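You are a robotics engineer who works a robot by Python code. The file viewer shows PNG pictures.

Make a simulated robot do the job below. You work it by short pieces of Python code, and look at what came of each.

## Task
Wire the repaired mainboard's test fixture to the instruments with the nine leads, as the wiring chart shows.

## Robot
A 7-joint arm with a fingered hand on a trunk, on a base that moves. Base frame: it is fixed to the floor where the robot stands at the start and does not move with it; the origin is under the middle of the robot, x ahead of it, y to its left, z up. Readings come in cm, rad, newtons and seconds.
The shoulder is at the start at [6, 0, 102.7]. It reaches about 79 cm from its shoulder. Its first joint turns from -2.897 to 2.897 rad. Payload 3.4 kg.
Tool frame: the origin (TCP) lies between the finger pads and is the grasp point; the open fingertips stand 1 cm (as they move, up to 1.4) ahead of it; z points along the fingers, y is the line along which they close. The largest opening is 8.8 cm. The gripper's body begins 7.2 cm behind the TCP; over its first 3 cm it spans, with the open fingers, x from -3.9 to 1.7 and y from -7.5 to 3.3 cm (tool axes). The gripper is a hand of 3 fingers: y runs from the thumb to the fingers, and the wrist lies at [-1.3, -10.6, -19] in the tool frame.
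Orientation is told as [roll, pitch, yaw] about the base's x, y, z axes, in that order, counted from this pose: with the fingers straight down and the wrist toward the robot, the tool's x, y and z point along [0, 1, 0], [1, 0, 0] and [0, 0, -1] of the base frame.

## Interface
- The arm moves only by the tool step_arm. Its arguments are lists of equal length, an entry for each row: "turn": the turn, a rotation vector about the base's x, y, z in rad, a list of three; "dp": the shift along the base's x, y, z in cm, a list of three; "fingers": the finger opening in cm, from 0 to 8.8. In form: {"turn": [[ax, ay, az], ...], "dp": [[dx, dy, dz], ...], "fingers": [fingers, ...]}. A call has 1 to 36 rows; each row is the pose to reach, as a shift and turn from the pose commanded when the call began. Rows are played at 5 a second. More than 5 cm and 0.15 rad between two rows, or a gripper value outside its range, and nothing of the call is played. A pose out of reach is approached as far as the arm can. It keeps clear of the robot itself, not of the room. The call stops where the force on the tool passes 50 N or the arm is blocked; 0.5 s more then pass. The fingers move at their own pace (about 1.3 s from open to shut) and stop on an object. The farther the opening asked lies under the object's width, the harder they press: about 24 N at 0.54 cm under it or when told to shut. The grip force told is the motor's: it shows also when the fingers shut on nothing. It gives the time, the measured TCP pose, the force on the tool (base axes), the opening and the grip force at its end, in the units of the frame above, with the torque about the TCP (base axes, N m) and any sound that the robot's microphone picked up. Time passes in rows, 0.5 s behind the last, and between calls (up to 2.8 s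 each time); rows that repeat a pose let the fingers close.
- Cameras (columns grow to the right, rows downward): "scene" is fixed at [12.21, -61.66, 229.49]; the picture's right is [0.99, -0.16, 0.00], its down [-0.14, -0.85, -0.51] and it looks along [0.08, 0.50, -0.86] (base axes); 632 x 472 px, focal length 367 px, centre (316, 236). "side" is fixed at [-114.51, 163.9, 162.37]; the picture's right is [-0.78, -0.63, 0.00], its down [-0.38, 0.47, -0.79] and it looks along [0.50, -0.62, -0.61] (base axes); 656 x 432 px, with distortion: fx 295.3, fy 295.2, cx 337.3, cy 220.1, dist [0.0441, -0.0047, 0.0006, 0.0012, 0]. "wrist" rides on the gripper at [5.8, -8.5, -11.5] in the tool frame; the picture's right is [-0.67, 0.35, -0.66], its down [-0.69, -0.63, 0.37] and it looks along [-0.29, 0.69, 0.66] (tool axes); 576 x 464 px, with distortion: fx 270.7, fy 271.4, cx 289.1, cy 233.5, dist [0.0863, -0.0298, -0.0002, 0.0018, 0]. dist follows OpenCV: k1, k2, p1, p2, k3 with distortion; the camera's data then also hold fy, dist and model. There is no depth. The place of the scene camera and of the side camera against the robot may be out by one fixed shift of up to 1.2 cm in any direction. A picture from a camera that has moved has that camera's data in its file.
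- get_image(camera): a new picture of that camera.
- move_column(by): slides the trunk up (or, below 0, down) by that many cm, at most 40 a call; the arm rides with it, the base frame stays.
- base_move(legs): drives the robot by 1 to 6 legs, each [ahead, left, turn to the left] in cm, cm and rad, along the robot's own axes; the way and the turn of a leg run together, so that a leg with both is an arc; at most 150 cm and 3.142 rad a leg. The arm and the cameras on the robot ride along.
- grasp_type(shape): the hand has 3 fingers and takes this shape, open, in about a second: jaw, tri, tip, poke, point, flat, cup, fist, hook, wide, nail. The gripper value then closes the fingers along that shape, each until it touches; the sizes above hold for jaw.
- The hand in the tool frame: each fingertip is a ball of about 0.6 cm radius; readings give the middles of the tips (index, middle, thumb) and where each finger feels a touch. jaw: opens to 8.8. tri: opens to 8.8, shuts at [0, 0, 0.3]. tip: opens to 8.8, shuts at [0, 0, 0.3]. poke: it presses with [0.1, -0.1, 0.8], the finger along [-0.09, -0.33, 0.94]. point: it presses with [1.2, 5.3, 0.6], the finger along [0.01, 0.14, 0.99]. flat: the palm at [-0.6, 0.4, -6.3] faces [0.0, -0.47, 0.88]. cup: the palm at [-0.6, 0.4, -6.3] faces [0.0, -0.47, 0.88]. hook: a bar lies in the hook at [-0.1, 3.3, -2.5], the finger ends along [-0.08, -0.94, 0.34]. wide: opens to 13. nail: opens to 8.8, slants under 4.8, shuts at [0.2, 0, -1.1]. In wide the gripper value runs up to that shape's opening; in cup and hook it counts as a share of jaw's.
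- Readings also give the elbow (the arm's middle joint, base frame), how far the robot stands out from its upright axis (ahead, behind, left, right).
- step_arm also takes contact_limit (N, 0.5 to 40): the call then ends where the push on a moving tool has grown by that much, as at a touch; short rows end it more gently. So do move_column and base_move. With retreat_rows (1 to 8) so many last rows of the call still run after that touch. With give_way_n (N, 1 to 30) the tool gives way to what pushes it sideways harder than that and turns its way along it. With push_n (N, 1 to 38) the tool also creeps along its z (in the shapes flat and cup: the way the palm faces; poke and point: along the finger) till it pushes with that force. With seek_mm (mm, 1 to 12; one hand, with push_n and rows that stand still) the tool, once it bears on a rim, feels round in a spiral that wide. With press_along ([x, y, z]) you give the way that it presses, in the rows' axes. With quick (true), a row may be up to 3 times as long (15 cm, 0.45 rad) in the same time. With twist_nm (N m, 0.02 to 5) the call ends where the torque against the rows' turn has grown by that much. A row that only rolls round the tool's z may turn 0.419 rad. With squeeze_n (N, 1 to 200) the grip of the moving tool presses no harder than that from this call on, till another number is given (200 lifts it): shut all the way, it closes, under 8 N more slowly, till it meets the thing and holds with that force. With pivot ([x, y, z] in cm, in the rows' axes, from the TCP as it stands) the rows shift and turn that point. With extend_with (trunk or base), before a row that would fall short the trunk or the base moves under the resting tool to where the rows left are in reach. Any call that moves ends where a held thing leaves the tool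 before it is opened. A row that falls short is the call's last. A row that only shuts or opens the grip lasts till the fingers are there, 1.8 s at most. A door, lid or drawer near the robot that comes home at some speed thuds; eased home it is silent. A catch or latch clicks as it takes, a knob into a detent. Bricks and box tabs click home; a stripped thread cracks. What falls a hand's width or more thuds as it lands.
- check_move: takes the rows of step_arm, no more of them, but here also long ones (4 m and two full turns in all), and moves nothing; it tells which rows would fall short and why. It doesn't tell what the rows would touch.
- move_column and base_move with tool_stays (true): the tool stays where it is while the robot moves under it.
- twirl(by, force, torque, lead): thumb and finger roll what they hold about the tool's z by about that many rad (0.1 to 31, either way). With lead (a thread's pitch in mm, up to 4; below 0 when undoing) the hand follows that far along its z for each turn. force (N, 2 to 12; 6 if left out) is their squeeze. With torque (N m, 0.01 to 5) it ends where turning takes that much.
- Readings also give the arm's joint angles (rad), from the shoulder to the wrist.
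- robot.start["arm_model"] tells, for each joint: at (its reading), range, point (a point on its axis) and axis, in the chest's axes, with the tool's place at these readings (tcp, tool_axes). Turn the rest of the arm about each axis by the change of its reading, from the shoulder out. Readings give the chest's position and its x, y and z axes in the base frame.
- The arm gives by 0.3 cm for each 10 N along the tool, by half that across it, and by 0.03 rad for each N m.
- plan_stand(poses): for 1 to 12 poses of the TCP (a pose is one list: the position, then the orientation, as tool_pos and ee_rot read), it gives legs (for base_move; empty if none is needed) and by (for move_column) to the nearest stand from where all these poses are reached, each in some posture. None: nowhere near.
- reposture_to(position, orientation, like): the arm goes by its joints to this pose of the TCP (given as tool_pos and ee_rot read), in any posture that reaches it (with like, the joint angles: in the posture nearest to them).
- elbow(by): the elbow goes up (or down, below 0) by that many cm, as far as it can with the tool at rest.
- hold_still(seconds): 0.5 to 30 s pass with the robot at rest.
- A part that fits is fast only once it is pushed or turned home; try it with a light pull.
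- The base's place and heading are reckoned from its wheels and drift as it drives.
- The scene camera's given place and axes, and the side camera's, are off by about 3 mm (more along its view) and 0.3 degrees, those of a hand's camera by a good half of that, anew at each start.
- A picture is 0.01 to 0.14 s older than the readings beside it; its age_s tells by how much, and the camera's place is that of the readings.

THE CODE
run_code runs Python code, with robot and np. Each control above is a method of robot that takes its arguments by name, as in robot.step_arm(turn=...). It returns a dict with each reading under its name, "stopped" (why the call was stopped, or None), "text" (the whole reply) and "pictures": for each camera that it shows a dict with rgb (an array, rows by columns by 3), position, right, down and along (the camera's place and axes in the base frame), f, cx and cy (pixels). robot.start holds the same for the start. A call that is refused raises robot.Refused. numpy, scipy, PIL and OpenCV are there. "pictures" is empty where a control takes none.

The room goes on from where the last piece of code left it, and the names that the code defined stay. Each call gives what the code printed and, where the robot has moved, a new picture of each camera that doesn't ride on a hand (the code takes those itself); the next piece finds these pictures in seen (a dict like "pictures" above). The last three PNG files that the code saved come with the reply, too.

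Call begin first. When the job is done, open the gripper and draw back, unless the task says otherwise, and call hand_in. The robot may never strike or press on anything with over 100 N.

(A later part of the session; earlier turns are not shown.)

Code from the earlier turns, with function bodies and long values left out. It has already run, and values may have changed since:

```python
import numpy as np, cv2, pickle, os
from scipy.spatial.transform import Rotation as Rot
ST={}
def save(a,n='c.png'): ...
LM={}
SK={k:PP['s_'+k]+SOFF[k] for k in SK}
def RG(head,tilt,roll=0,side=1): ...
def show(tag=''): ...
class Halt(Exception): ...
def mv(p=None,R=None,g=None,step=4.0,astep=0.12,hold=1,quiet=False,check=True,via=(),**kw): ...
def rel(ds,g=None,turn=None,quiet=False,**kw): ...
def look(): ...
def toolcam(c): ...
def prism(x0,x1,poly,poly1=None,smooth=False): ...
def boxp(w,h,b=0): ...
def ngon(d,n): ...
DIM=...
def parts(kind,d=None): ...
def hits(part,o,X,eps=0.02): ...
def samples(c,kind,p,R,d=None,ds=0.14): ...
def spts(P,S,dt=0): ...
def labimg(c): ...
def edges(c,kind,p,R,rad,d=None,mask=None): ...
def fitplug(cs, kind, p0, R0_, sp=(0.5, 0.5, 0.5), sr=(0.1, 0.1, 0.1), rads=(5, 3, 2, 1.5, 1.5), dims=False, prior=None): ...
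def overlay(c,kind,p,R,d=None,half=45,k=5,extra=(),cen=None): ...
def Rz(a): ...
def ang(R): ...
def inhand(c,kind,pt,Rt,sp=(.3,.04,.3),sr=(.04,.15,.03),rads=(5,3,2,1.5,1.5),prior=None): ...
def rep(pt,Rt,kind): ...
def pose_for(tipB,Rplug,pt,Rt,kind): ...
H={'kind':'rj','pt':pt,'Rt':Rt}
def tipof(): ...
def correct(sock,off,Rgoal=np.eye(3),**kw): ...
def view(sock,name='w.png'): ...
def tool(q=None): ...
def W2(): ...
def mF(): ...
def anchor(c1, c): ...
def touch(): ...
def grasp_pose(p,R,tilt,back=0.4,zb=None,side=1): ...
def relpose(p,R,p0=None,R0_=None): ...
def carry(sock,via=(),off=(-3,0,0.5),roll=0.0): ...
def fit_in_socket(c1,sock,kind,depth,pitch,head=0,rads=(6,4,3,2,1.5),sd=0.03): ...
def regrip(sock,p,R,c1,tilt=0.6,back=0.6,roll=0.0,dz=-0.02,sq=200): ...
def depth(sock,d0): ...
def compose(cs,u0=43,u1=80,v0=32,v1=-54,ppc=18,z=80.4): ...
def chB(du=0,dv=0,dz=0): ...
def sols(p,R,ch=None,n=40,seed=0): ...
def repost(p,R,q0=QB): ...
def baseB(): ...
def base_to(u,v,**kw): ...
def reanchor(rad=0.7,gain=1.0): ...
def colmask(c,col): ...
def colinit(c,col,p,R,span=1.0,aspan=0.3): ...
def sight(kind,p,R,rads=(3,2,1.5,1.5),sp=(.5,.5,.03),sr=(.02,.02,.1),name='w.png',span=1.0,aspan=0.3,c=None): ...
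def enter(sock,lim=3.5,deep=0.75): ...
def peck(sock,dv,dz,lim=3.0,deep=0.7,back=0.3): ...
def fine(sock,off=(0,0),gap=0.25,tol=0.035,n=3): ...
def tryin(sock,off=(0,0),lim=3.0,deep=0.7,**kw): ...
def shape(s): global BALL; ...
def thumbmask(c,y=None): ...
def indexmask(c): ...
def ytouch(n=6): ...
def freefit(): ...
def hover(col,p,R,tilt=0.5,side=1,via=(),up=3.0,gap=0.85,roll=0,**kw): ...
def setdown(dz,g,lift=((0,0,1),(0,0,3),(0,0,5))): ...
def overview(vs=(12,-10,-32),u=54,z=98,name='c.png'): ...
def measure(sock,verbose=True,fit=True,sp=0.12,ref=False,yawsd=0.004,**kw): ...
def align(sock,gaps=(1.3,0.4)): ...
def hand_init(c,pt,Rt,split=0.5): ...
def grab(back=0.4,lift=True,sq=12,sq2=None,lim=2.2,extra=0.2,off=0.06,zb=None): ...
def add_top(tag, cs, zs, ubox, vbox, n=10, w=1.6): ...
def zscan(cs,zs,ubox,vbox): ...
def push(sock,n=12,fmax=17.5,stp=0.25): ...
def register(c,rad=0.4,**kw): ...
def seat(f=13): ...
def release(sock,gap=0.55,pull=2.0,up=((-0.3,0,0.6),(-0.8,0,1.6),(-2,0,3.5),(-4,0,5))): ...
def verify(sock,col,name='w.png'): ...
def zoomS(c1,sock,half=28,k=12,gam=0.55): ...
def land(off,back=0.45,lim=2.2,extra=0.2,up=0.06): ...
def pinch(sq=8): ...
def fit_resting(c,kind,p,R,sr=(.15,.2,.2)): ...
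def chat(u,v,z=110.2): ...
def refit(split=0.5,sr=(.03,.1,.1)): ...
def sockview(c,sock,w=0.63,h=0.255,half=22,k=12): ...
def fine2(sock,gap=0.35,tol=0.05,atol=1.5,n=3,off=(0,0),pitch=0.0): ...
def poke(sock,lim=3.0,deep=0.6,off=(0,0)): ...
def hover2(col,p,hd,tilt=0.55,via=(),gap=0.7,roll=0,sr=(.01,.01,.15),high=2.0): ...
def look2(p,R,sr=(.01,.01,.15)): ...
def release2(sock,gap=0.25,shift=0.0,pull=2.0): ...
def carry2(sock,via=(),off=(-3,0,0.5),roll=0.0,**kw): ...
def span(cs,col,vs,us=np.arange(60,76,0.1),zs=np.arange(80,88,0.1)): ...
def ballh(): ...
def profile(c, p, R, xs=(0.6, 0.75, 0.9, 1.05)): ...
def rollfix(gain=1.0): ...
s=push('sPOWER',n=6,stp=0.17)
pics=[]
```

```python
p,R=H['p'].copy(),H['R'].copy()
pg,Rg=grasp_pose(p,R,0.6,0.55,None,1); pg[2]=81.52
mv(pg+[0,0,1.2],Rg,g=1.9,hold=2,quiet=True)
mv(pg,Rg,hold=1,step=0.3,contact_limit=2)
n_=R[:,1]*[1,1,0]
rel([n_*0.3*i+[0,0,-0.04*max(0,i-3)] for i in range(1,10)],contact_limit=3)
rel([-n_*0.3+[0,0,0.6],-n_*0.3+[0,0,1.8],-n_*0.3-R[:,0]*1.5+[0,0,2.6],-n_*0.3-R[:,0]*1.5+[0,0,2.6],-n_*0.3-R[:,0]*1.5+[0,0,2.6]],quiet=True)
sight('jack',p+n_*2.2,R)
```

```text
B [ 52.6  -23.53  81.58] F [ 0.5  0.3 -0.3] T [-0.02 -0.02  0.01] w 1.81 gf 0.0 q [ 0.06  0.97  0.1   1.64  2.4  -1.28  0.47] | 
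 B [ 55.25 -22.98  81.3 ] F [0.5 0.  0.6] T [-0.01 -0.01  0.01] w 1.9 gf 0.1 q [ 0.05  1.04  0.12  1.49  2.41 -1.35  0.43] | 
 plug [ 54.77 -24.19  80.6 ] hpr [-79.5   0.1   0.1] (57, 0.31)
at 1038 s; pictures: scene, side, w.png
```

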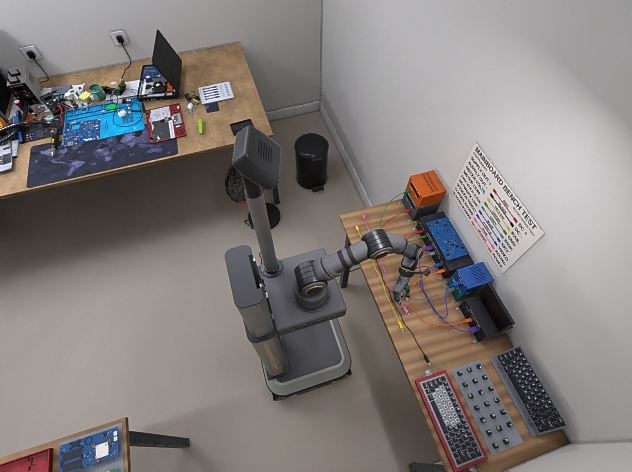

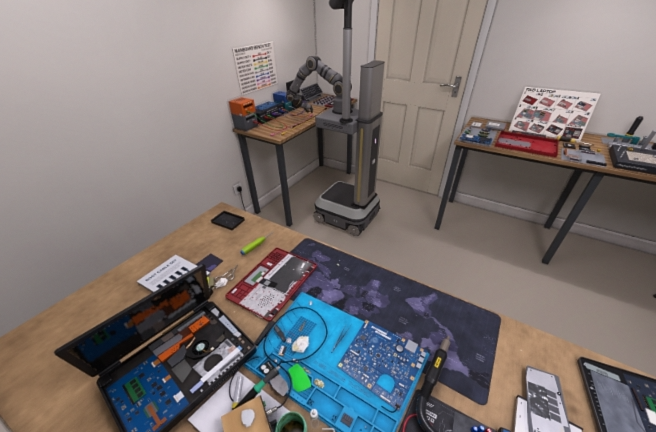

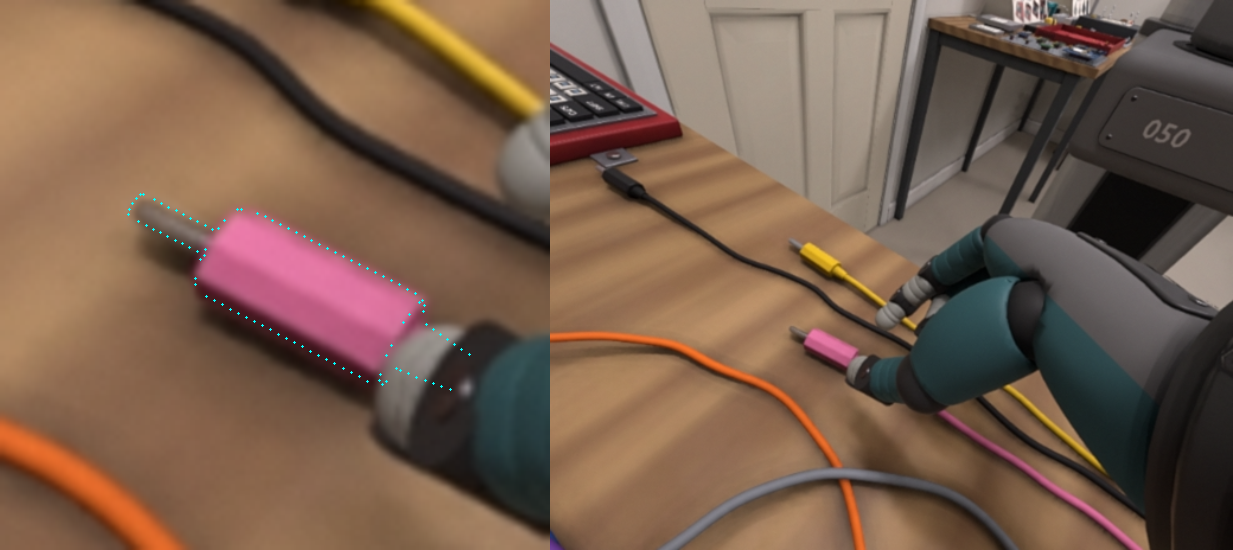

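```python
p,R=H['p'].copy(),H['R'].copy()
base_to(17,-11,tool_stays=True)
H['tilt']=0.66; H['roll']=0.0
sight('jack',p,R)
grab(back=0.6,sq=7,off=0.02,lim=2.8); print(ballh())
carry2('sSOUND',via=[([58,-28,85],RG(-1.1,0.66)),([64,-33,87.5],RG(-0.6,0.66)),([70,-33.5,87.5],RG(-0.1,0.66))],off=(-1.8,0,0.8),roll=0.03,step=3)
refit(0.4); print(ballh())
measure('sSOUND',ref=True,yawsd=0.03,sp=0.25); view('sSOUND','v.png')
```

```text
B [ 54.58 -21.43  83.82] F [ 0.8 -0.5  0.1] T [-0.   -0.03 -0.01] w 1.87 gf 0.1 q [ 0.04  0.84  0.15  1.81  2.43 -1.28  0.54] | 
 base (array([ 16.643, -10.926]), np.float64(-0.0034886630878950553))
 plug [ 54.8  -24.15  80.6 ] hpr [-79.3   0.2   0. ] (65, 0.27)
 B [ 54.63 -23.34  80.9 ] F [-0.  -0.2  0. ] T [-0.02 -0.04  0.03] w 2.1 gf 0.1 q [ 0.04  0.97  0.1   1.72  2.41 -1.27  0.62] | touch: [-, -, [-0.47, -1.67, 0.89]] ; stopped in row 11: the force on the tool changed by as much as was asked; the commanded pose now lies on the row's line, as far along as the tool got
 B [ 54.67 -23.33  80.83] F [-0.1 -0.4  0.5] T [0.   0.   0.01] w 0.83 gf 5.4 q [ 0.04  0.97  0.1   1.72  2.41 -1.27  0.61] | mean force: [0.16, 0.16, 1.12] ; touch: [[0.03, 0.66, 0.39], -, [0.01, -0.6, 0.32]]
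 in tool [0.48  0.016 0.731] axis [ 0.782 -0.002  0.624] | bench tip [ 55.334 -26.828  80.525] head/pitch/roll deg [-79.    0.5  -0. ]
(56, 0.56) touch [0.03  0.016] [[-0.04, 1.1, 0.23], [-0.73, -0.35, -4.67], [-0.01, -1.01, 0.31]]
 B [ 54.7  -23.3   83.86] F [ 1.  -0.4 -0.5] T [0.03 0.01 0.01] w 0.83 gf 6.4 q [ 0.04  0.87  0.11  1.78  2.42 -1.31  0.59] | mean force: [-0.38, 0.26, -0.05] ; touch: [[-0.01, 0.6, 0.41], -, [-0.01, -0.6, 0.32]]
 in tool [0.454 0.021 0.767] axis [0.787 0.003 0.617] | bench tip [ 55.346 -26.804  83.522] head/pitch/roll deg [-79.2   0.2  -0.1]
(53, 0.22) touch [0.015 0.008] [[-0.04, 1.1, 0.23], [-0.67, -0.27, -4.81], [-0.01, -1.01, 0.31]]
(0.1, -0.65)
 B [ 72.   -33.06  85.66] F [-0.2  0.5  0.4] T [ 0.02  0.03 -0.02] w 1.13 gf 5.1 q [ 0.24  0.77 -0.09  1.88  0.99 -0.46  0.44] | mean force: [0.38, 0.43, -0.42] ; touch: [[0.04, 0.5, 0.34], -, [-0.01, -0.63, 0.23]]
 in tool [0.473 0.001 0.75 ] axis [0.822 0.039 0.568] | bench tip [ 75.562 -33.161  85.505] head/pitch/roll deg [-2.3 -3.1  1.7]
(47, 0.37) touch [-0.012  0.02 ] [[0.08, 1.08, 0.36], [-0.77, -0.21, -4.85], [-0.02, -1.09, 0.15]]
(0.11, -0.65)
 tip [-1.83 -0.17  1.05] hpr [-2.2 -3.3  1.6] (47, 0.3) lm 9 d [-0.1   0.02 -0.  ] pt [0.47 0.   0.76] ax [0.824 0.038 0.565] w 1.13 gf 5.1
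at 1052 s; pictures: scene, side, w.png, v.png
```

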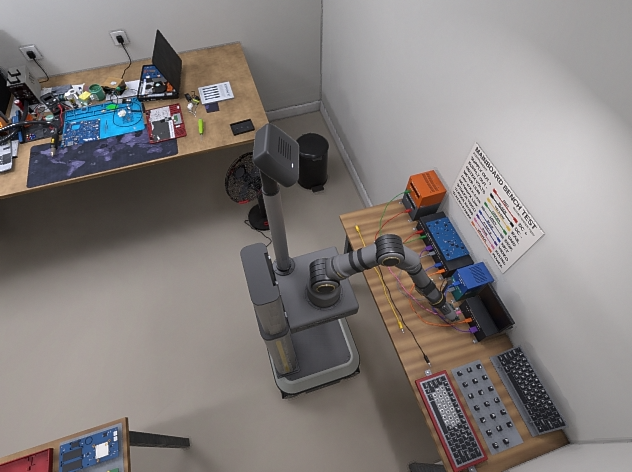

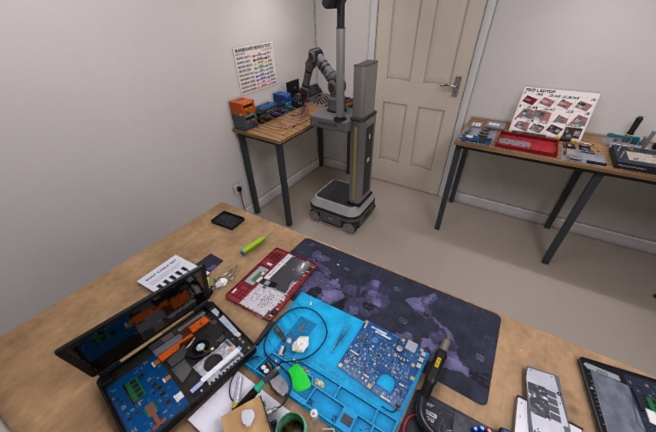

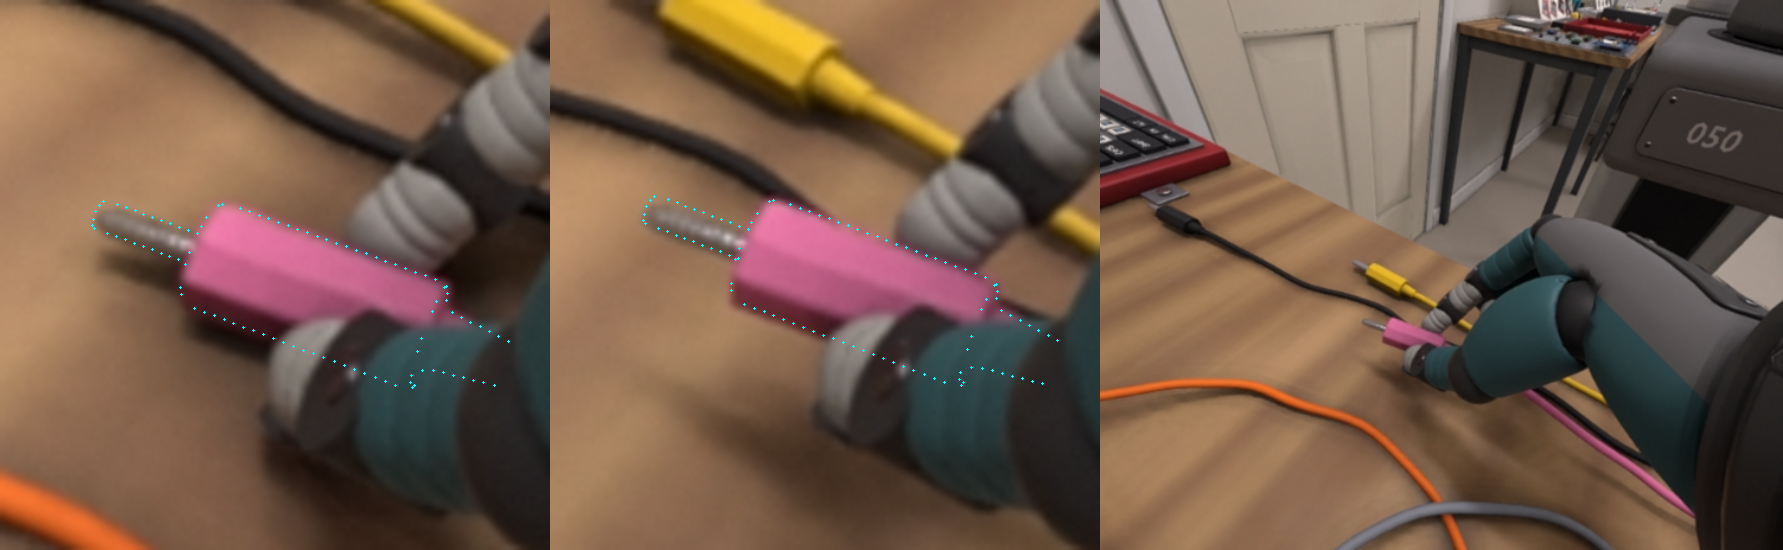

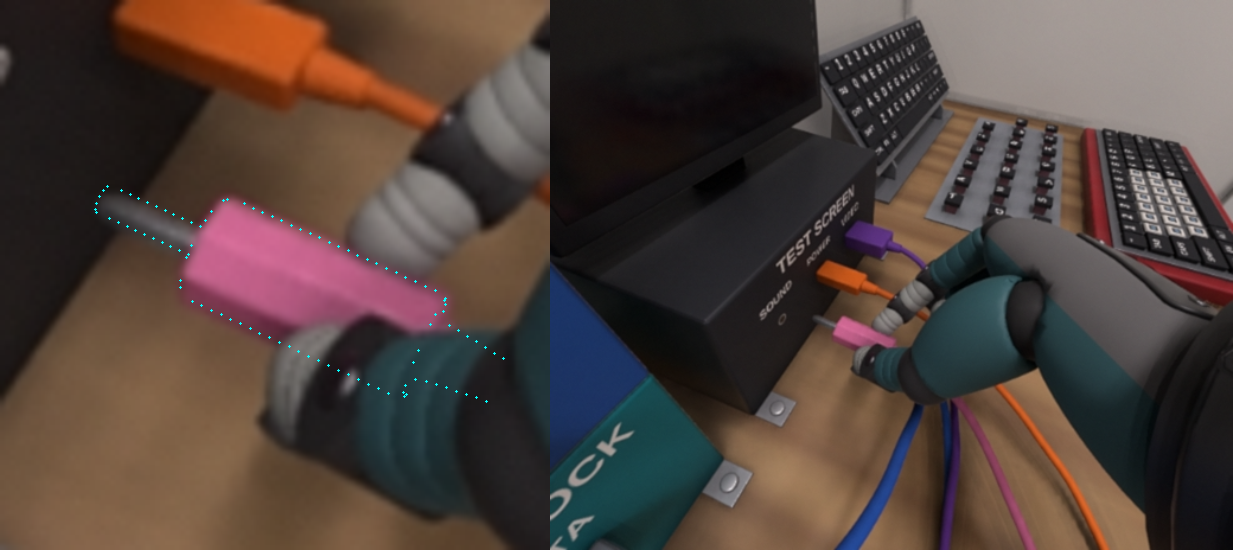

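```python
correct('sSOUND',[-0.9,0,0],Rot.from_euler('y',0.015).as_matrix(),contact_limit=3); measure('sSOUND',yawsd=0.02)
fine2('sSOUND',gap=0.4,pitch=0.8,tol=0.045); view('sSOUND','v.png')
d=poke('sSOUND',lim=2.5,deep=0.7); print(d,mF().round(1),ballh())
```

```text
tip [-0.83 -0.03 -0.01] hpr [-0.2  0.2  1.7] (45, 0.41) lm 9 d [ 0.13 -0.14  0.  ] pt [0.45 0.01 0.78] ax [0.825 0.038 0.563] w 1.13 gf 5.3
 tip [-0.41 -0.03  0.06] hpr [-0.1  0.5  1.7] (39, 0.19) lm 8 d [ 0.16 -0.07  0.03] pt [0.48 0.02 0.76] ax [0.824 0.038 0.566] w 1.1 gf 5.3
 tip [-0.38 -0.02 -0.04] hpr [-0.1 -0.7  1.8] (36, 0.17) lm 8 d [0.15 0.04 0.06] pt [0.48 0.03 0.8 ] ax [0.834 0.038 0.55 ] w 0.95 gf 6.3
 B [ 74.12 -32.84  84.9 ] F [ 0.  -0.5  0. ] T [0.01 0.02 0.  ] w 0.92 gf 6.9 q [ 0.17  0.84 -0.16  1.74  1.22 -0.36  0.19] | touch: [[0.01, 0.68, 0.44], -, [-0.01, -0.54, 0.26]] ; stopped in row 9: the force on the tool changed by as much as was asked; the commanded pose now lies on the row's line, as far along as the tool got
 tip [0.42 0.03 0.08] hpr [-0.2 -1.9  1.8] (35, 0.17) lm 6 d [ 0.03 -0.1  -0.06] pt [0.47 0.04 0.8 ] ax [0.845 0.038 0.533] w 0.92 gf 6.9
0.4188127686109482 [ 0.  -0.5  0. ] (0.18, -0.67)
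at 1058 s; pictures: scene, side, v.png, w.png, z.png
```

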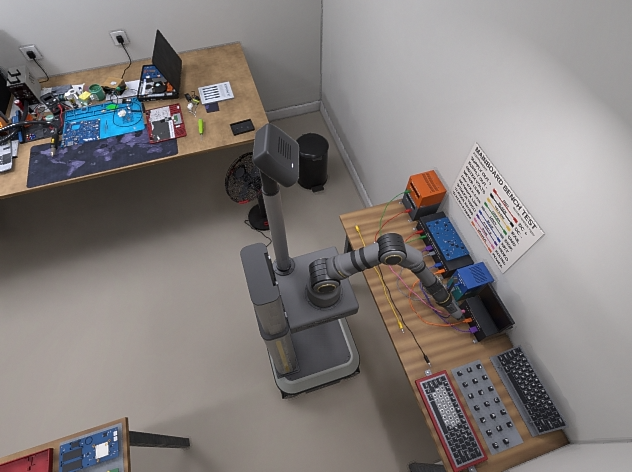

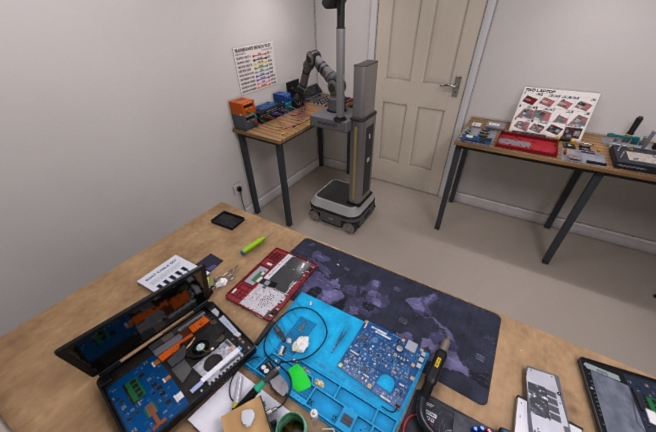

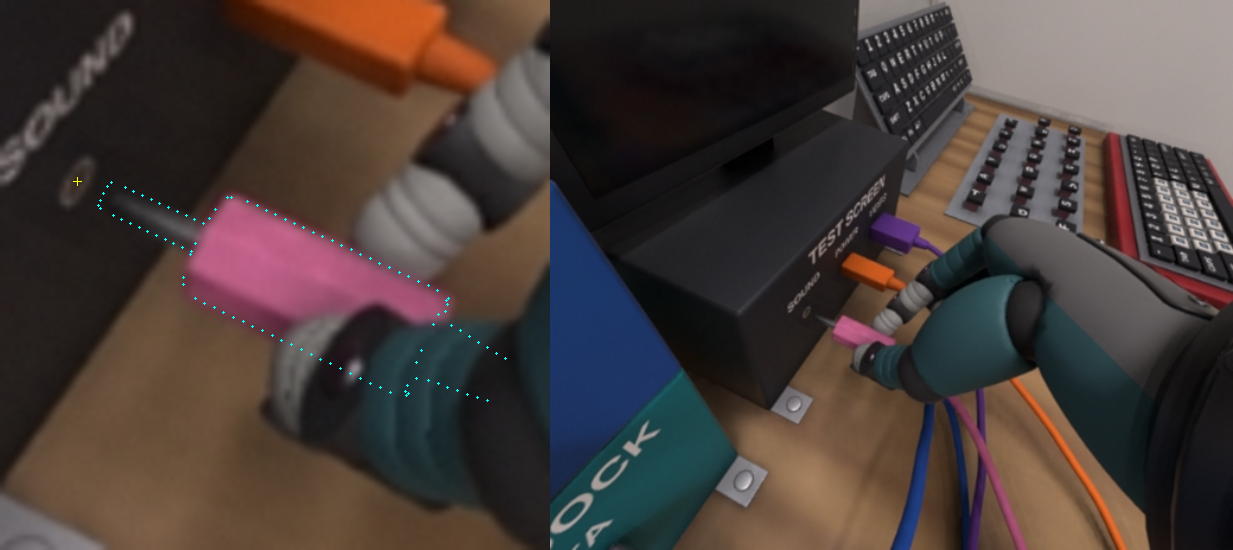

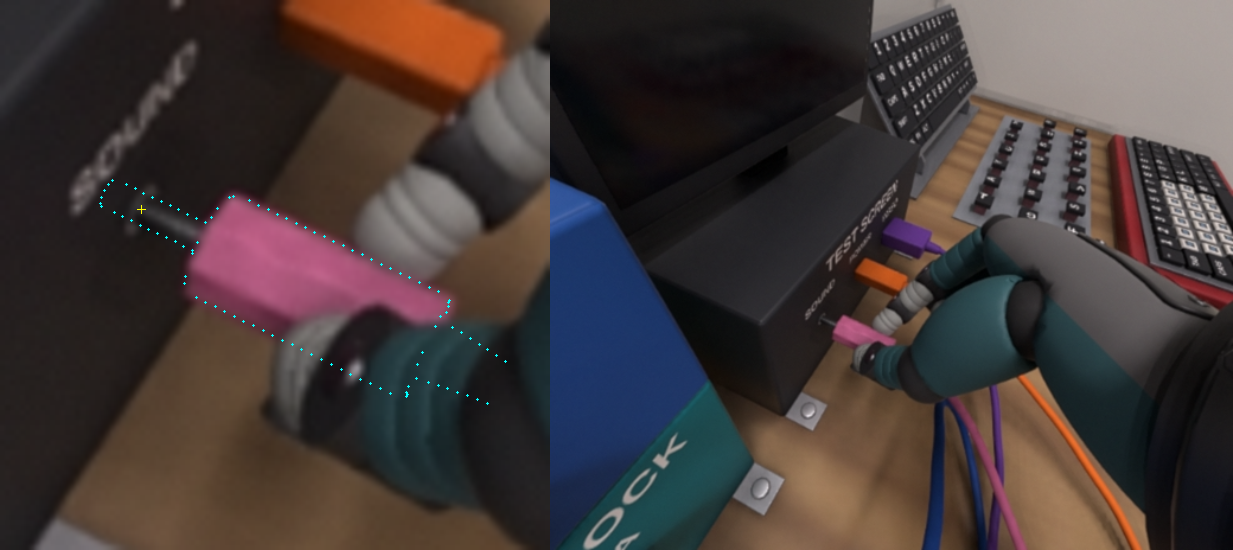

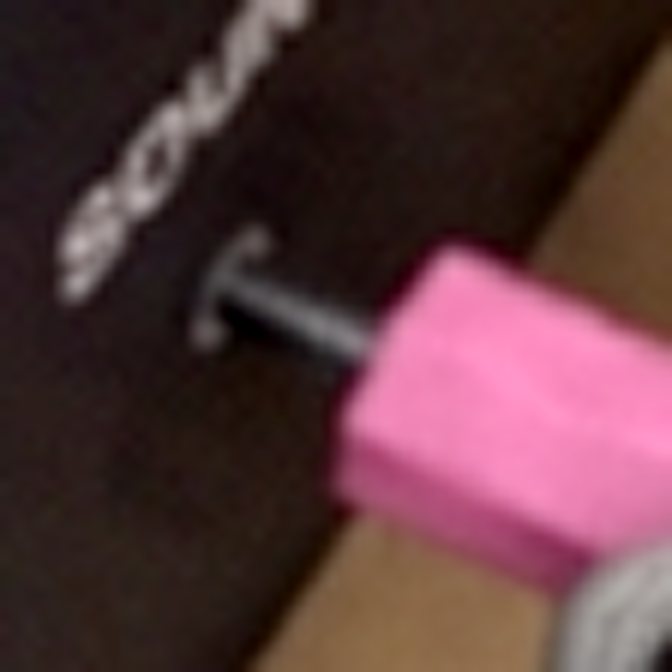

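```python
rel([[0.1,0,-0.02],[0.2,0,-0.04],[0.2,0,-0.04],[0.2,0,-0.04]]); measure('sSOUND',sr=(.01,.05,.01))
rel([[0,0,0]]*3,g=1.7)
c=look(); c1,x,n=register(c); c1['pmask']=thumbmask(c1)
p,R=fit_in_socket(c1,'sSOUND','jack',0.45,0,0)
save(np.hstack([overlay(c1,'jack',p,R,half=55),cv2.resize(c1['rgb'],(683,550))]),'z.png')
dep=(p+R[:,0]*(DIM['jack'][0]/2+DIM['jack'][3]))[0]-77.3
if dep>0.25:
    regrip('sSOUND',p,R,c1,tilt=0.62); H.pop('bias',None)
    print(ST['r'].get('touch'),ballh())
    s=push('sSOUND',stp=0.25)
```

```text
B [ 74.22 -33.01  84.86] F [-3.4  0.9 -1.1] T [ 0.03 -0.01 -0.02] w 0.92 gf 7.4 q [ 0.17  0.84 -0.16  1.73  1.23 -0.36  0.18] | mean force: [-3.26, -0.82, -0.05] ; touch: [[0.0, 0.76, 0.33], -, [0.04, -0.62, 0.27]]
 tip [ 0.43 -0.04 -0.  ] hpr [-0.3 -1.2  1.8] (34, 0.14) lm 6 d [-0.01  0.01 -0.04] pt [0.4  0.04 0.79] ax [0.84  0.038 0.541] w 0.92 gf 7.4
 B [ 74.32 -33.05  84.72] F [ 0.4 -0.4  0.6] T [-0.01 -0.01  0.01] w 1.65 gf 0.1 q [ 0.17  0.84 -0.16  1.73  1.23 -0.36  0.18] | mean force: [-0.99, -0.12, -0.09]
register n 6 d [0.019 0.08  0.081] mrad [-0.5  0.1  0.8]
 depth 0.4 p [ 74.97 -32.83  84.37] hpr [-3.2 -1.8  0. ] (35, 0.12)
 regrip residual [-0.01 -0.03  0.01]
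 B [ 74.19 -32.73  84.55] F [-0.5  0.6  0.5] T [-0.01 -0.04  0.01] w 0.72 gf 11.0 q [ 0.15  0.86 -0.15  1.74  1.21 -0.44  0.24] | mean force: [-0.15, -0.58, 0.29] ; touch: [[0.02, 0.71, 0.48], -, [0.02, -0.58, 0.25]]
[[0.02, 0.71, 0.48], None, [0.02, -0.58, 0.25]] (0.02, -0.6)
 F [-3.6 -0.3  0.9] [[-0.05, 0.58, 0.46], None, [-0.17, -0.44, 0.35]] []  tip [ 0.4  -0.08 -0.17] hpr [-3.3 -2.6  0. ] (27, 0.33) lm 6 d [ 0.13 -0.09 -0.  ] pt [0.27 0.08 0.81] ax [0.84  0.061 0.539] w 0.69 gf 23.8
 F [-7.4 -0.7  0.5] [[-0.06, 0.53, 0.38], None, [-0.22, -0.59, 0.3]] []  tip [ 0.44 -0.19 -0.21] hpr [-3.4 -2.2  0.1] (27, 0.26) lm 6 d [-0.11 -0.09 -0.12] pt [0.18 0.05 0.79] ax [0.836 0.061 0.545] w 0.61 gf 24.1
 F [-10.2  -0.8   0.9] [[0.04, 0.63, 0.43], None, [-0.21, -0.51, 0.27]] []  tip [ 0.47 -0.2  -0.21] hpr [-3.4 -1.7  0.1] (26, 0.23) lm 1 d [ 0.12 -0.01  0.03] pt [0.14 0.06 0.8 ] ax [0.832 0.061 0.552] w 0.61 gf 24.1
 F [-11.3  -1.1   2.5] [[-0.03, 0.58, 0.4], None, [-0.2, -0.55, 0.3]] []  tip [ 0.72 -0.22 -0.18] hpr [-3.5 -0.9  0.1] (25, 0.25) lm 6 d [ 0.02 -0.04 -0.05] pt [0.1  0.06 0.79] ax [0.824 0.06  0.563] w 0.6 gf 23.9
 F [-14.3  -1.1   2.7] [[-0.05, 0.59, 0.39], None, [-0.17, -0.46, 0.38]] []  tip [ 0.74 -0.24 -0.19] hpr [-3.4 -0.6  0.1] (24, 0.22) lm 6 d [ 0.07 -0.03  0.08] pt [0.07 0.06 0.79] ax [0.821 0.06  0.567] w 0.6 gf 23.7
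 F [-16.9  -0.3   3.8] [[0.02, 0.63, 0.48], None, [-0.31, -0.5, 0.28]] []  tip [ 0.85 -0.26 -0.17] hpr [-3.6 -0.6 -0. ] (22, 0.19) lm 6 d [ 0.1   0.04 -0.01] pt [-0.06  0.06  0.74] ax [0.822 0.06  0.566] w 0.6 gf 24.0
 F [-15.5  -0.1   7.2] [[0.01, 0.52, 0.35], None, [-0.61, -0.56, 0.28]] []  tip [ 1.3  -0.29  0.06] hpr [-3.6 -0.3 -0.1] (7, 0.89) lm 1 d [ 0.12 -0.01  0.03] pt [-0.12  0.06  0.75] ax [0.818 0.06  0.572] w 0.73 gf 4.8
 F [-8.3 -0.9  6.4] [[0.06, 0.65, 0.52], None, [-0.42, -0.42, 0.4]] []  tip [ 1.62 -0.2   0.1 ] hpr [-3.4 -0.4 -0. ] (6, 0.85) lm 1 d [ 0.12 -0.01  0.03] pt [-0.13  0.07  0.78] ax [0.817 0.06  0.573] w 0.76 gf 5.0
 F [-8.3 -0.4  6.4] [[-0.01, 0.5, 0.56], None, [-0.49, -0.41, 0.42]] []  tip [ 2.14 -0.1   0.12] hpr [-3.4 -0.4 -0. ] (2, 1.19) lm 0 d [ 0.12 -0.01  0.03] pt [-0.13  0.06  0.78] ax [0.817 0.06  0.573] w 0.72 gf 4.8
 F [-8.   0.2  6. ] [[-0.02, 0.6, 0.49], None, [-0.44, -0.39, 0.44]] []  tip [ 2.33 -0.09  0.11] hpr [-3.4 -0.4 -0.1] (1, 1.02) lm 0 d [ 0.12 -0.01  0.03] pt [-0.14  0.08  0.8 ] ax [0.817 0.06  0.573] w 0.72 gf 4.7
 F [-11.    0.6   6.8] [[0.06, 0.61, 0.65], None, [-0.62, -0.54, 0.4]] [] Traceback (most recent call last):
  File "code179", line 10, in <module>
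    s=push('sSOUND',stp=0.25)
  File "code78", line 18, in push
    measure(sock,sp=0.12,sr=(.01,.05,.02)); d=(H['tip']-SK[sock])[0]
    ~~~~~~~^^^^^^^^^^^^^^^^^^^^^^^^^^^^^^^
  File "code69", line 17, in measure
    PINW[0]=0; pb,Rb,q=inhand(c,H['kind'],pb,Rb,rads=(3,2,1.5),**kw); PINW[0]=1
                       ~~~~~~^^^^^^^^^^^^^^^^^^^^^^^^^^^^^^^^^^^^^^^
  File "code26", line 9, in inhand
    p,R,d,q=fitplug([tc],kind,pt,Rt,sp=sp,sr=sr,rads=rads,prior=prior)
            ~~~~~~~^^^^^^^^^^^^^^^^^^^^^^^^^^^^^^^^^^^^^^^^^^^^^^^^^^^
ValueError: need at least one array to concatenate
at 1076 s; pictures: scene, side, z.png
```

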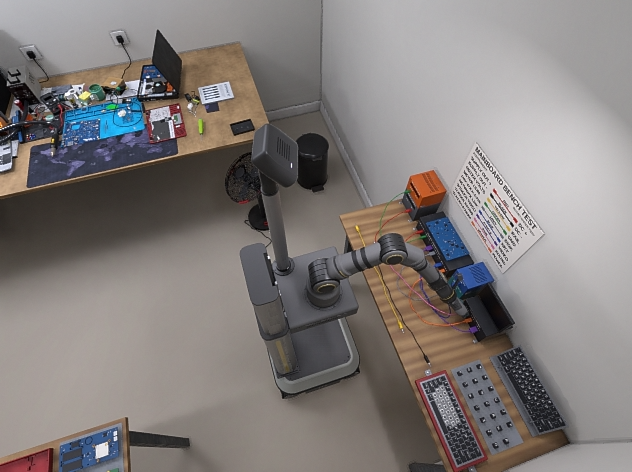

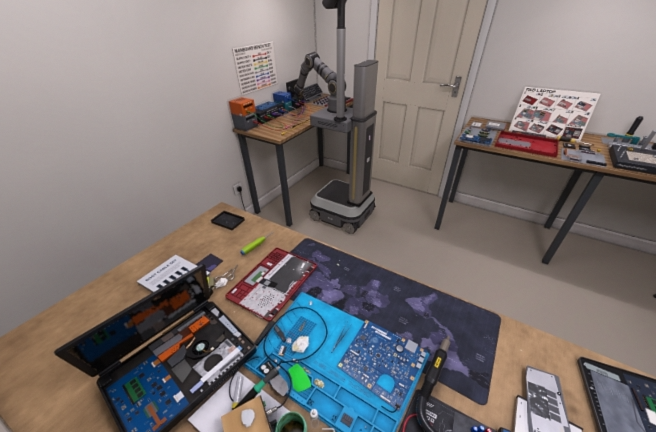

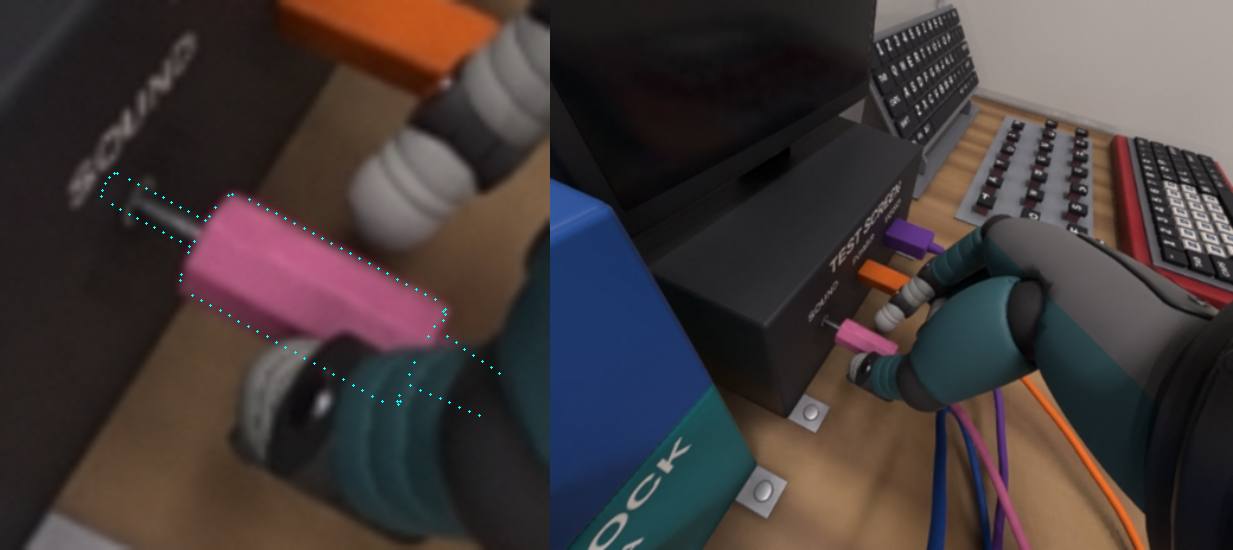

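```python
show(); a=look()['rgb']
rel([[0,0,0],[0,0,0],[-0.2,0,0],[-0.6,0,0.1],[-1.2,0,0.2]],g=1.8)
rel([[-0.5,0,0.2],[-1,0,0.6],[-1.5,0,1.2],[-1.5,0,1.2],[-1.5,0,1.2]])
c=look(); c1,x,n=register(c); c1['pmask']=thumbmask(c1)
p,R=fit_in_socket(c1,'sSOUND','jack',0.9,0,0)
save(np.hstack([cv2.resize(a,(683,550)),overlay(c1,'jack',p,R,half=55),cv2.resize(c1['rgb'],(683,550))]),'z.png')
```

```text
B [ 76.46 -32.9   85.21] F [-11.1   0.4   6.4] T [ 0.    0.03 -0.06] w 0.74 gf 4.5 q [ 0.14  0.9  -0.15  1.62  1.4  -0.42  0.05] | mean force: [-10.99, -1.13, 6.8] ; touch: [[0.06, 0.61, 0.65], -, [-0.62, -0.54, 0.4]]
 B [ 75.77 -32.69  85.11] F [ 0.5 -0.2  0.1] T [-0.01 -0.01  0.02] w 1.59 gf 0.1 q [ 0.14  0.88 -0.16  1.67  1.34 -0.42  0.11] | 
 B [ 74.28 -32.87  86.37] F [ 0.9 -0.3  0.4] T [ 0.03  0.03 -0.01] w 1.66 gf 0.1 q [ 0.14  0.81 -0.16  1.76  1.28 -0.42  0.16] | mean force: [0.04, -0.24, -0.44]
register n 6 d [ 0.017 -0.01  -0.021] mrad [0.3 0.  0.3]
 depth 0.84 p [ 75.41 -32.95  84.48] hpr [-0.9  0.9 -0.1] (31, 0.14)
at 1081 s; pictures: scene, side, z.png
```

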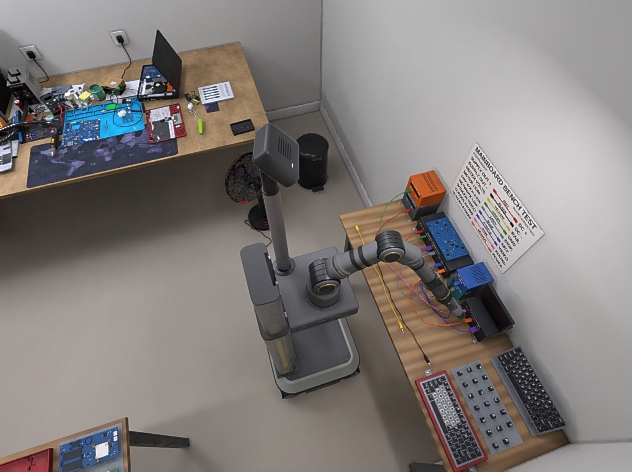

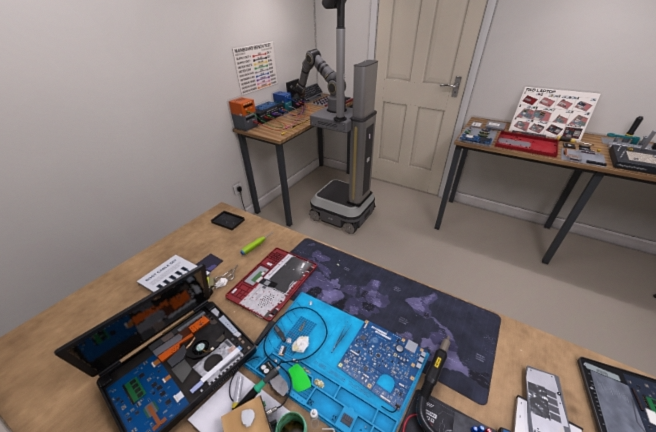

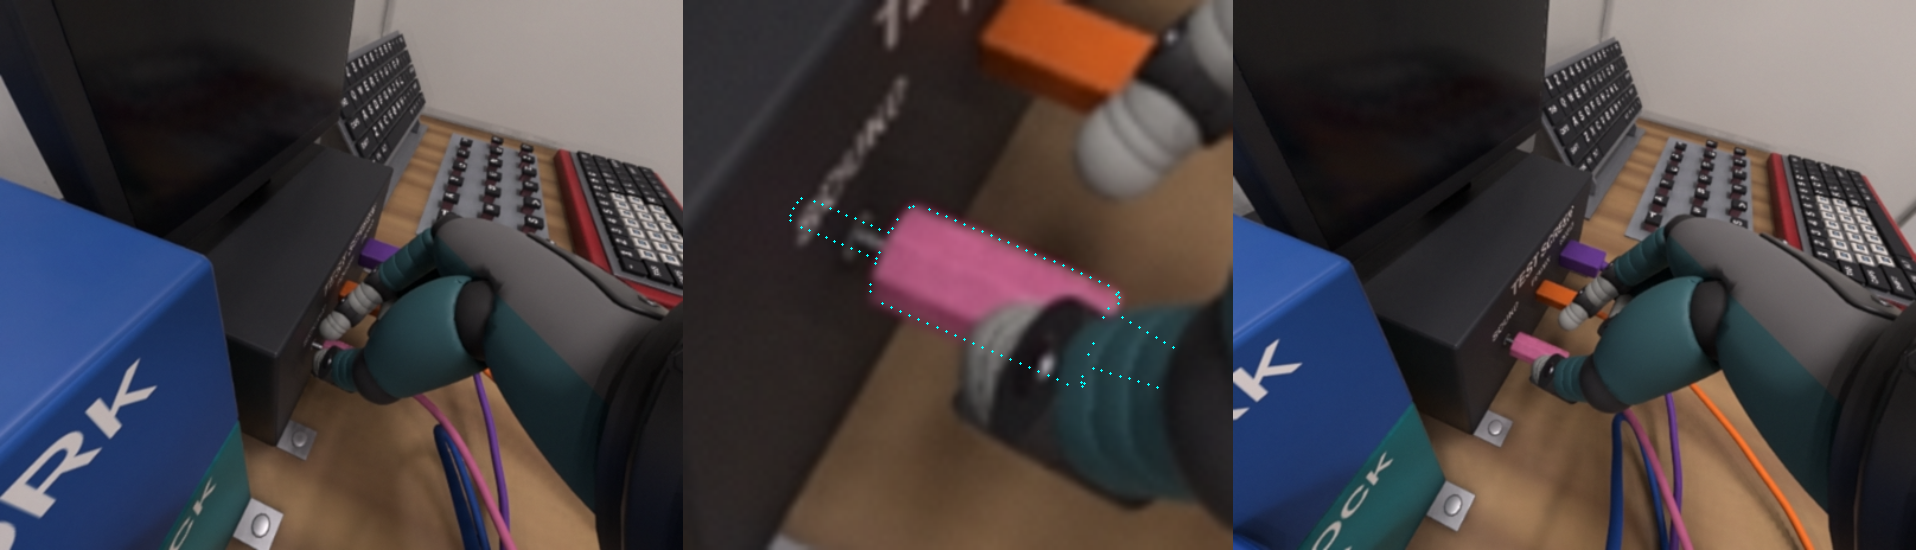

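```python
def fork(sock,p,R,c1,tilt=0.62,g=0.35,dz=0.0,gopen=None):
    k=H['kind']; Rg=RG(0,tilt); cpt=p-R[:,0]*(DIM[k][0]/2+0.72); cpt[1:]=0.5*cpt[1:]+0.5*SK[sock][1:]; cpt[2]+=dz
    pg=cpt-Rg@np.array([0,0.0,0.3]); d,tv=relpose(pg,Rg,c1['TP'],c1['TR'])
    a=np.array([d[0],d[1],max(d[2],0)]); n=int(max(2,np.ceil(np.linalg.norm(tv)/0.04),np.ceil(np.linalg.norm(a)/0.5)))
    m=int(max(1,np.ceil(abs(d[2]-a[2])/0.4)))
    rel([a*i/n for i in range(1,n+1)]+[a+(d-a)*i/m for i in range(1,m+1)]+[d],turn=[tv*i/n for i in range(1,n+1)]+[tv]*(m+1),contact_limit=4,quiet=True)
    c=look(); c1,x,n=register(c,verbose=False,sp=0.15); d=pg-c1['TP']; print(' fork residual',d.round(2),n)
    if 0.05<np.abs(d).max()<0.4: rel([d,d,d],quiet=True)
    rel([[0,0,0]]*4,g=g,squeeze_n=200)
def sockdepth(sock,d0):
    c=look(); c1,x,n=register(c,verbose=False,sp=0.12); c1['pmask']=thumbmask(c1)
    p,R=fit_in_socket(c1,sock,H['kind'],d0,0,0,rads=(5,3,2,1.5)); H['c']=c1; H['p'],H['R']=p,R
    return (p+R[:,0]*(DIM[H['kind']][0]/2+DIM[H['kind']][3]))[0]-77.3
def forkpush(sock,d0,n=10,fmax=24,stp=0.22):
    snapped=False
    for i in range(n):
        f=mF(); lat=np.clip(f[1:]*0.02,-0.06,0.06)*(np.abs(f[1:])>1.0)
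        r=rel([[stp/2,lat[0],lat[1]]]+[[stp,lat[0],lat[1]]]*3,contact_limit=10,quiet=True)
        snapped|='heard' in r['text']
        print(' F',mF().round(1),r.get('touch'),r['gripper_width'],r['gripper_force'],r.get('heard'),r['stopped'] or '',end='')
        try: d0=sockdepth(sock,DIM[H['kind']][3] if snapped else d0)
        except Exception as e: print(' fit failed'); break
        if snapped or r['stopped'] or -mF()[0]>fmax: break
    save(np.hstack([overlay(H['c'],H['kind'],H['p'],H['R'],half=55),cv2.resize(H['c']['rgb'],(683,550))]),'w.png'); return snapped
fork('sSOUND',p,R,c1)
s=forkpush('sSOUND',0.84,n=8)
```

```text
fork residual [ 0.   -0.04 -0.06] 7
 B [ 72.89 -32.91  84.71] F [-0.5 -0.4  0.8] T [-0.01  0.   -0.01] w 0.41 gf 3.0 q [ 0.16  0.83 -0.14  1.79  1.14 -0.44  0.3 ] | mean force: [0.0, -0.08, -0.01] ; touch: [[0.1, 0.28, 0.49], -, [0.01, -0.18, 0.43]]
 F [-3.4 -0.2  0.6] [[0.12, 0.28, 0.41], None, [-0.08, -0.32, 0.38]] 0.42 1.8 None  depth 0.8 p [ 75.38 -32.8   84.56] hpr [-5.2  3.3 -0.3] (48, 0.23)
 F [-5.3 -0.1  1.1] [[0.18, 0.43, 0.55], None, [-0.13, -0.31, 0.29]] 0.39 2.0 None  depth 0.82 p [ 75.39 -32.84  84.51] hpr [-4.1  1.7 -0.2] (47, 0.26)
 F [-8.1 -0.1  1.2] [[0.23, 0.45, 0.43], None, [-0.18, -0.29, 0.39]] 0.27 0.7 None  depth 0.84 p [ 75.41 -32.92  84.43] hpr [-1.8 -0.5 -0.1] (45, 0.35)
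 F [-10.5  -0.9   1.4] [[0.2, 0.52, 0.68], None, [0.01, -0.47, 0.57]] 0.2 0.1 None  depth 0.86 p [ 75.42 -32.91  84.48] hpr [-2.   0.8 -0.2] (47, 0.35)
 F [-13.2  -1.2   1. ] [[0.13, 0.66, 0.6], None, [0.07, -0.48, 0.53]] 0.2 0.1 None  depth 0.97 p [ 75.54 -32.95  84.43] hpr [-0.7 -0.7 -0.1] (45, 0.25)
 F [-10.8  -1.3   1.8] [[0.18, 0.6, 0.63], None, [0.07, -0.5, 0.54]] 0.2 0.8 snap  depth 1.32 p [ 75.89 -32.92  84.46] hpr [-2.   0.5 -0.2] (45, 0.3)
at 1092 s; pictures: scene, side, w.png
```

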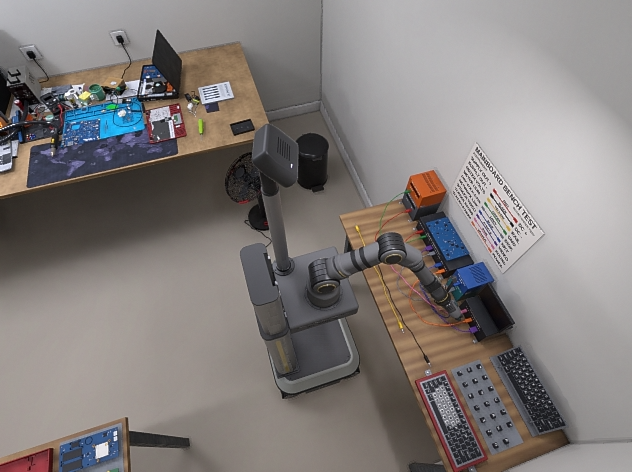

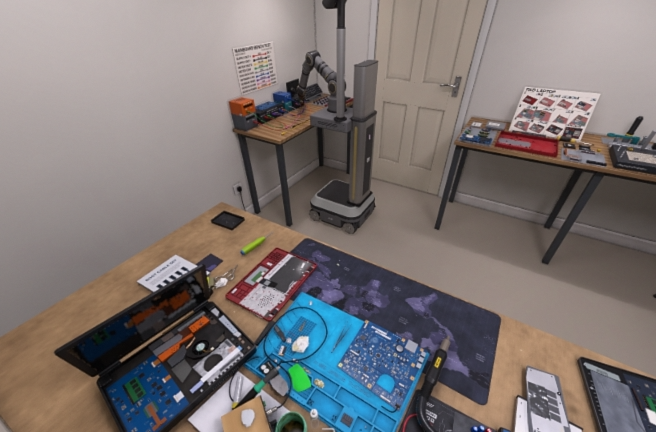

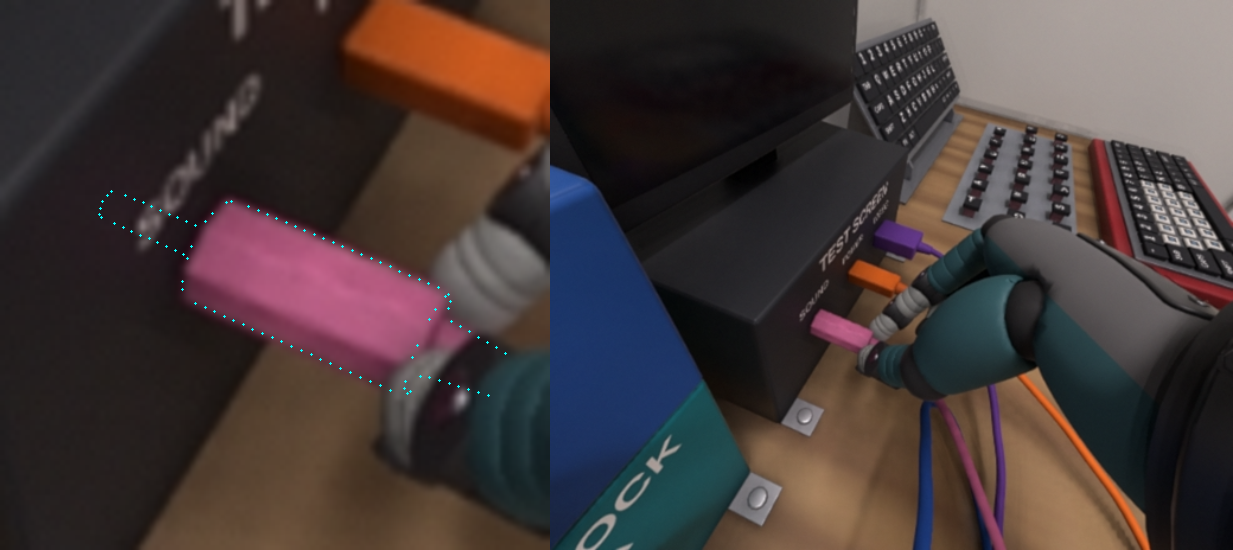

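```python
def forkdone(sock,col,gopen=1.3):
    seat(13.5)
    for i in range(6):
        if mF()[0]>-1.0: break
        rel([[-np.clip(-mF()[0]*0.04,0.08,0.35),0,0]]*3,quiet=True)
    rel([[0,0,0]]*3,g=0.0,squeeze_n=10,quiet=True)
    for i in range(4):
        rel([[-0.1,0,0]]*3,quiet=True)
        if mF()[0]>1.8: break
    print(' pull test',mF().round(1),ST['r'].get('heard'),ST['r'].get('touch'))
    rel([[0.1,0,0]]*3,g=gopen,quiet=True)
    rel([(-0.1,0,0.3),(-0.3,0,0.8),(-0.8,0,1.8),(-1.5,0,3.5),(-2.5,0,5)],contact_limit=5)
    LM['s_'+sock]['off']=True; verify(sock,col,'v.png')
forkdone('sSOUND','pink')
```

```text
seat [-9.4 -0.8  1.7]
 seat [-8.7 -1.1  3.6]
 seat [-8.9 -0.8  3. ]
 seat [-10.6  -0.1   4.5]
 pull test [ 2.2 -0.   1.3] None [[0.24, 0.29, 0.51], None, [0.06, -0.37, 0.47]]
 B [ 71.23 -32.84  89.77] F [-0.7 -0.3 -0.5] T [ 0.02  0.02 -0.03] w 1.11 gf 0.1 q [ 0.14  0.64 -0.18  1.92  1.24 -0.4   0.18] | 
register n 8 d [-0.004 -0.106 -0.022] mrad [-0.4  0.8  0.4]
 gap to the front -0.02 (57, 0.39)
at 1108 s; pictures: scene, side, v.png
```

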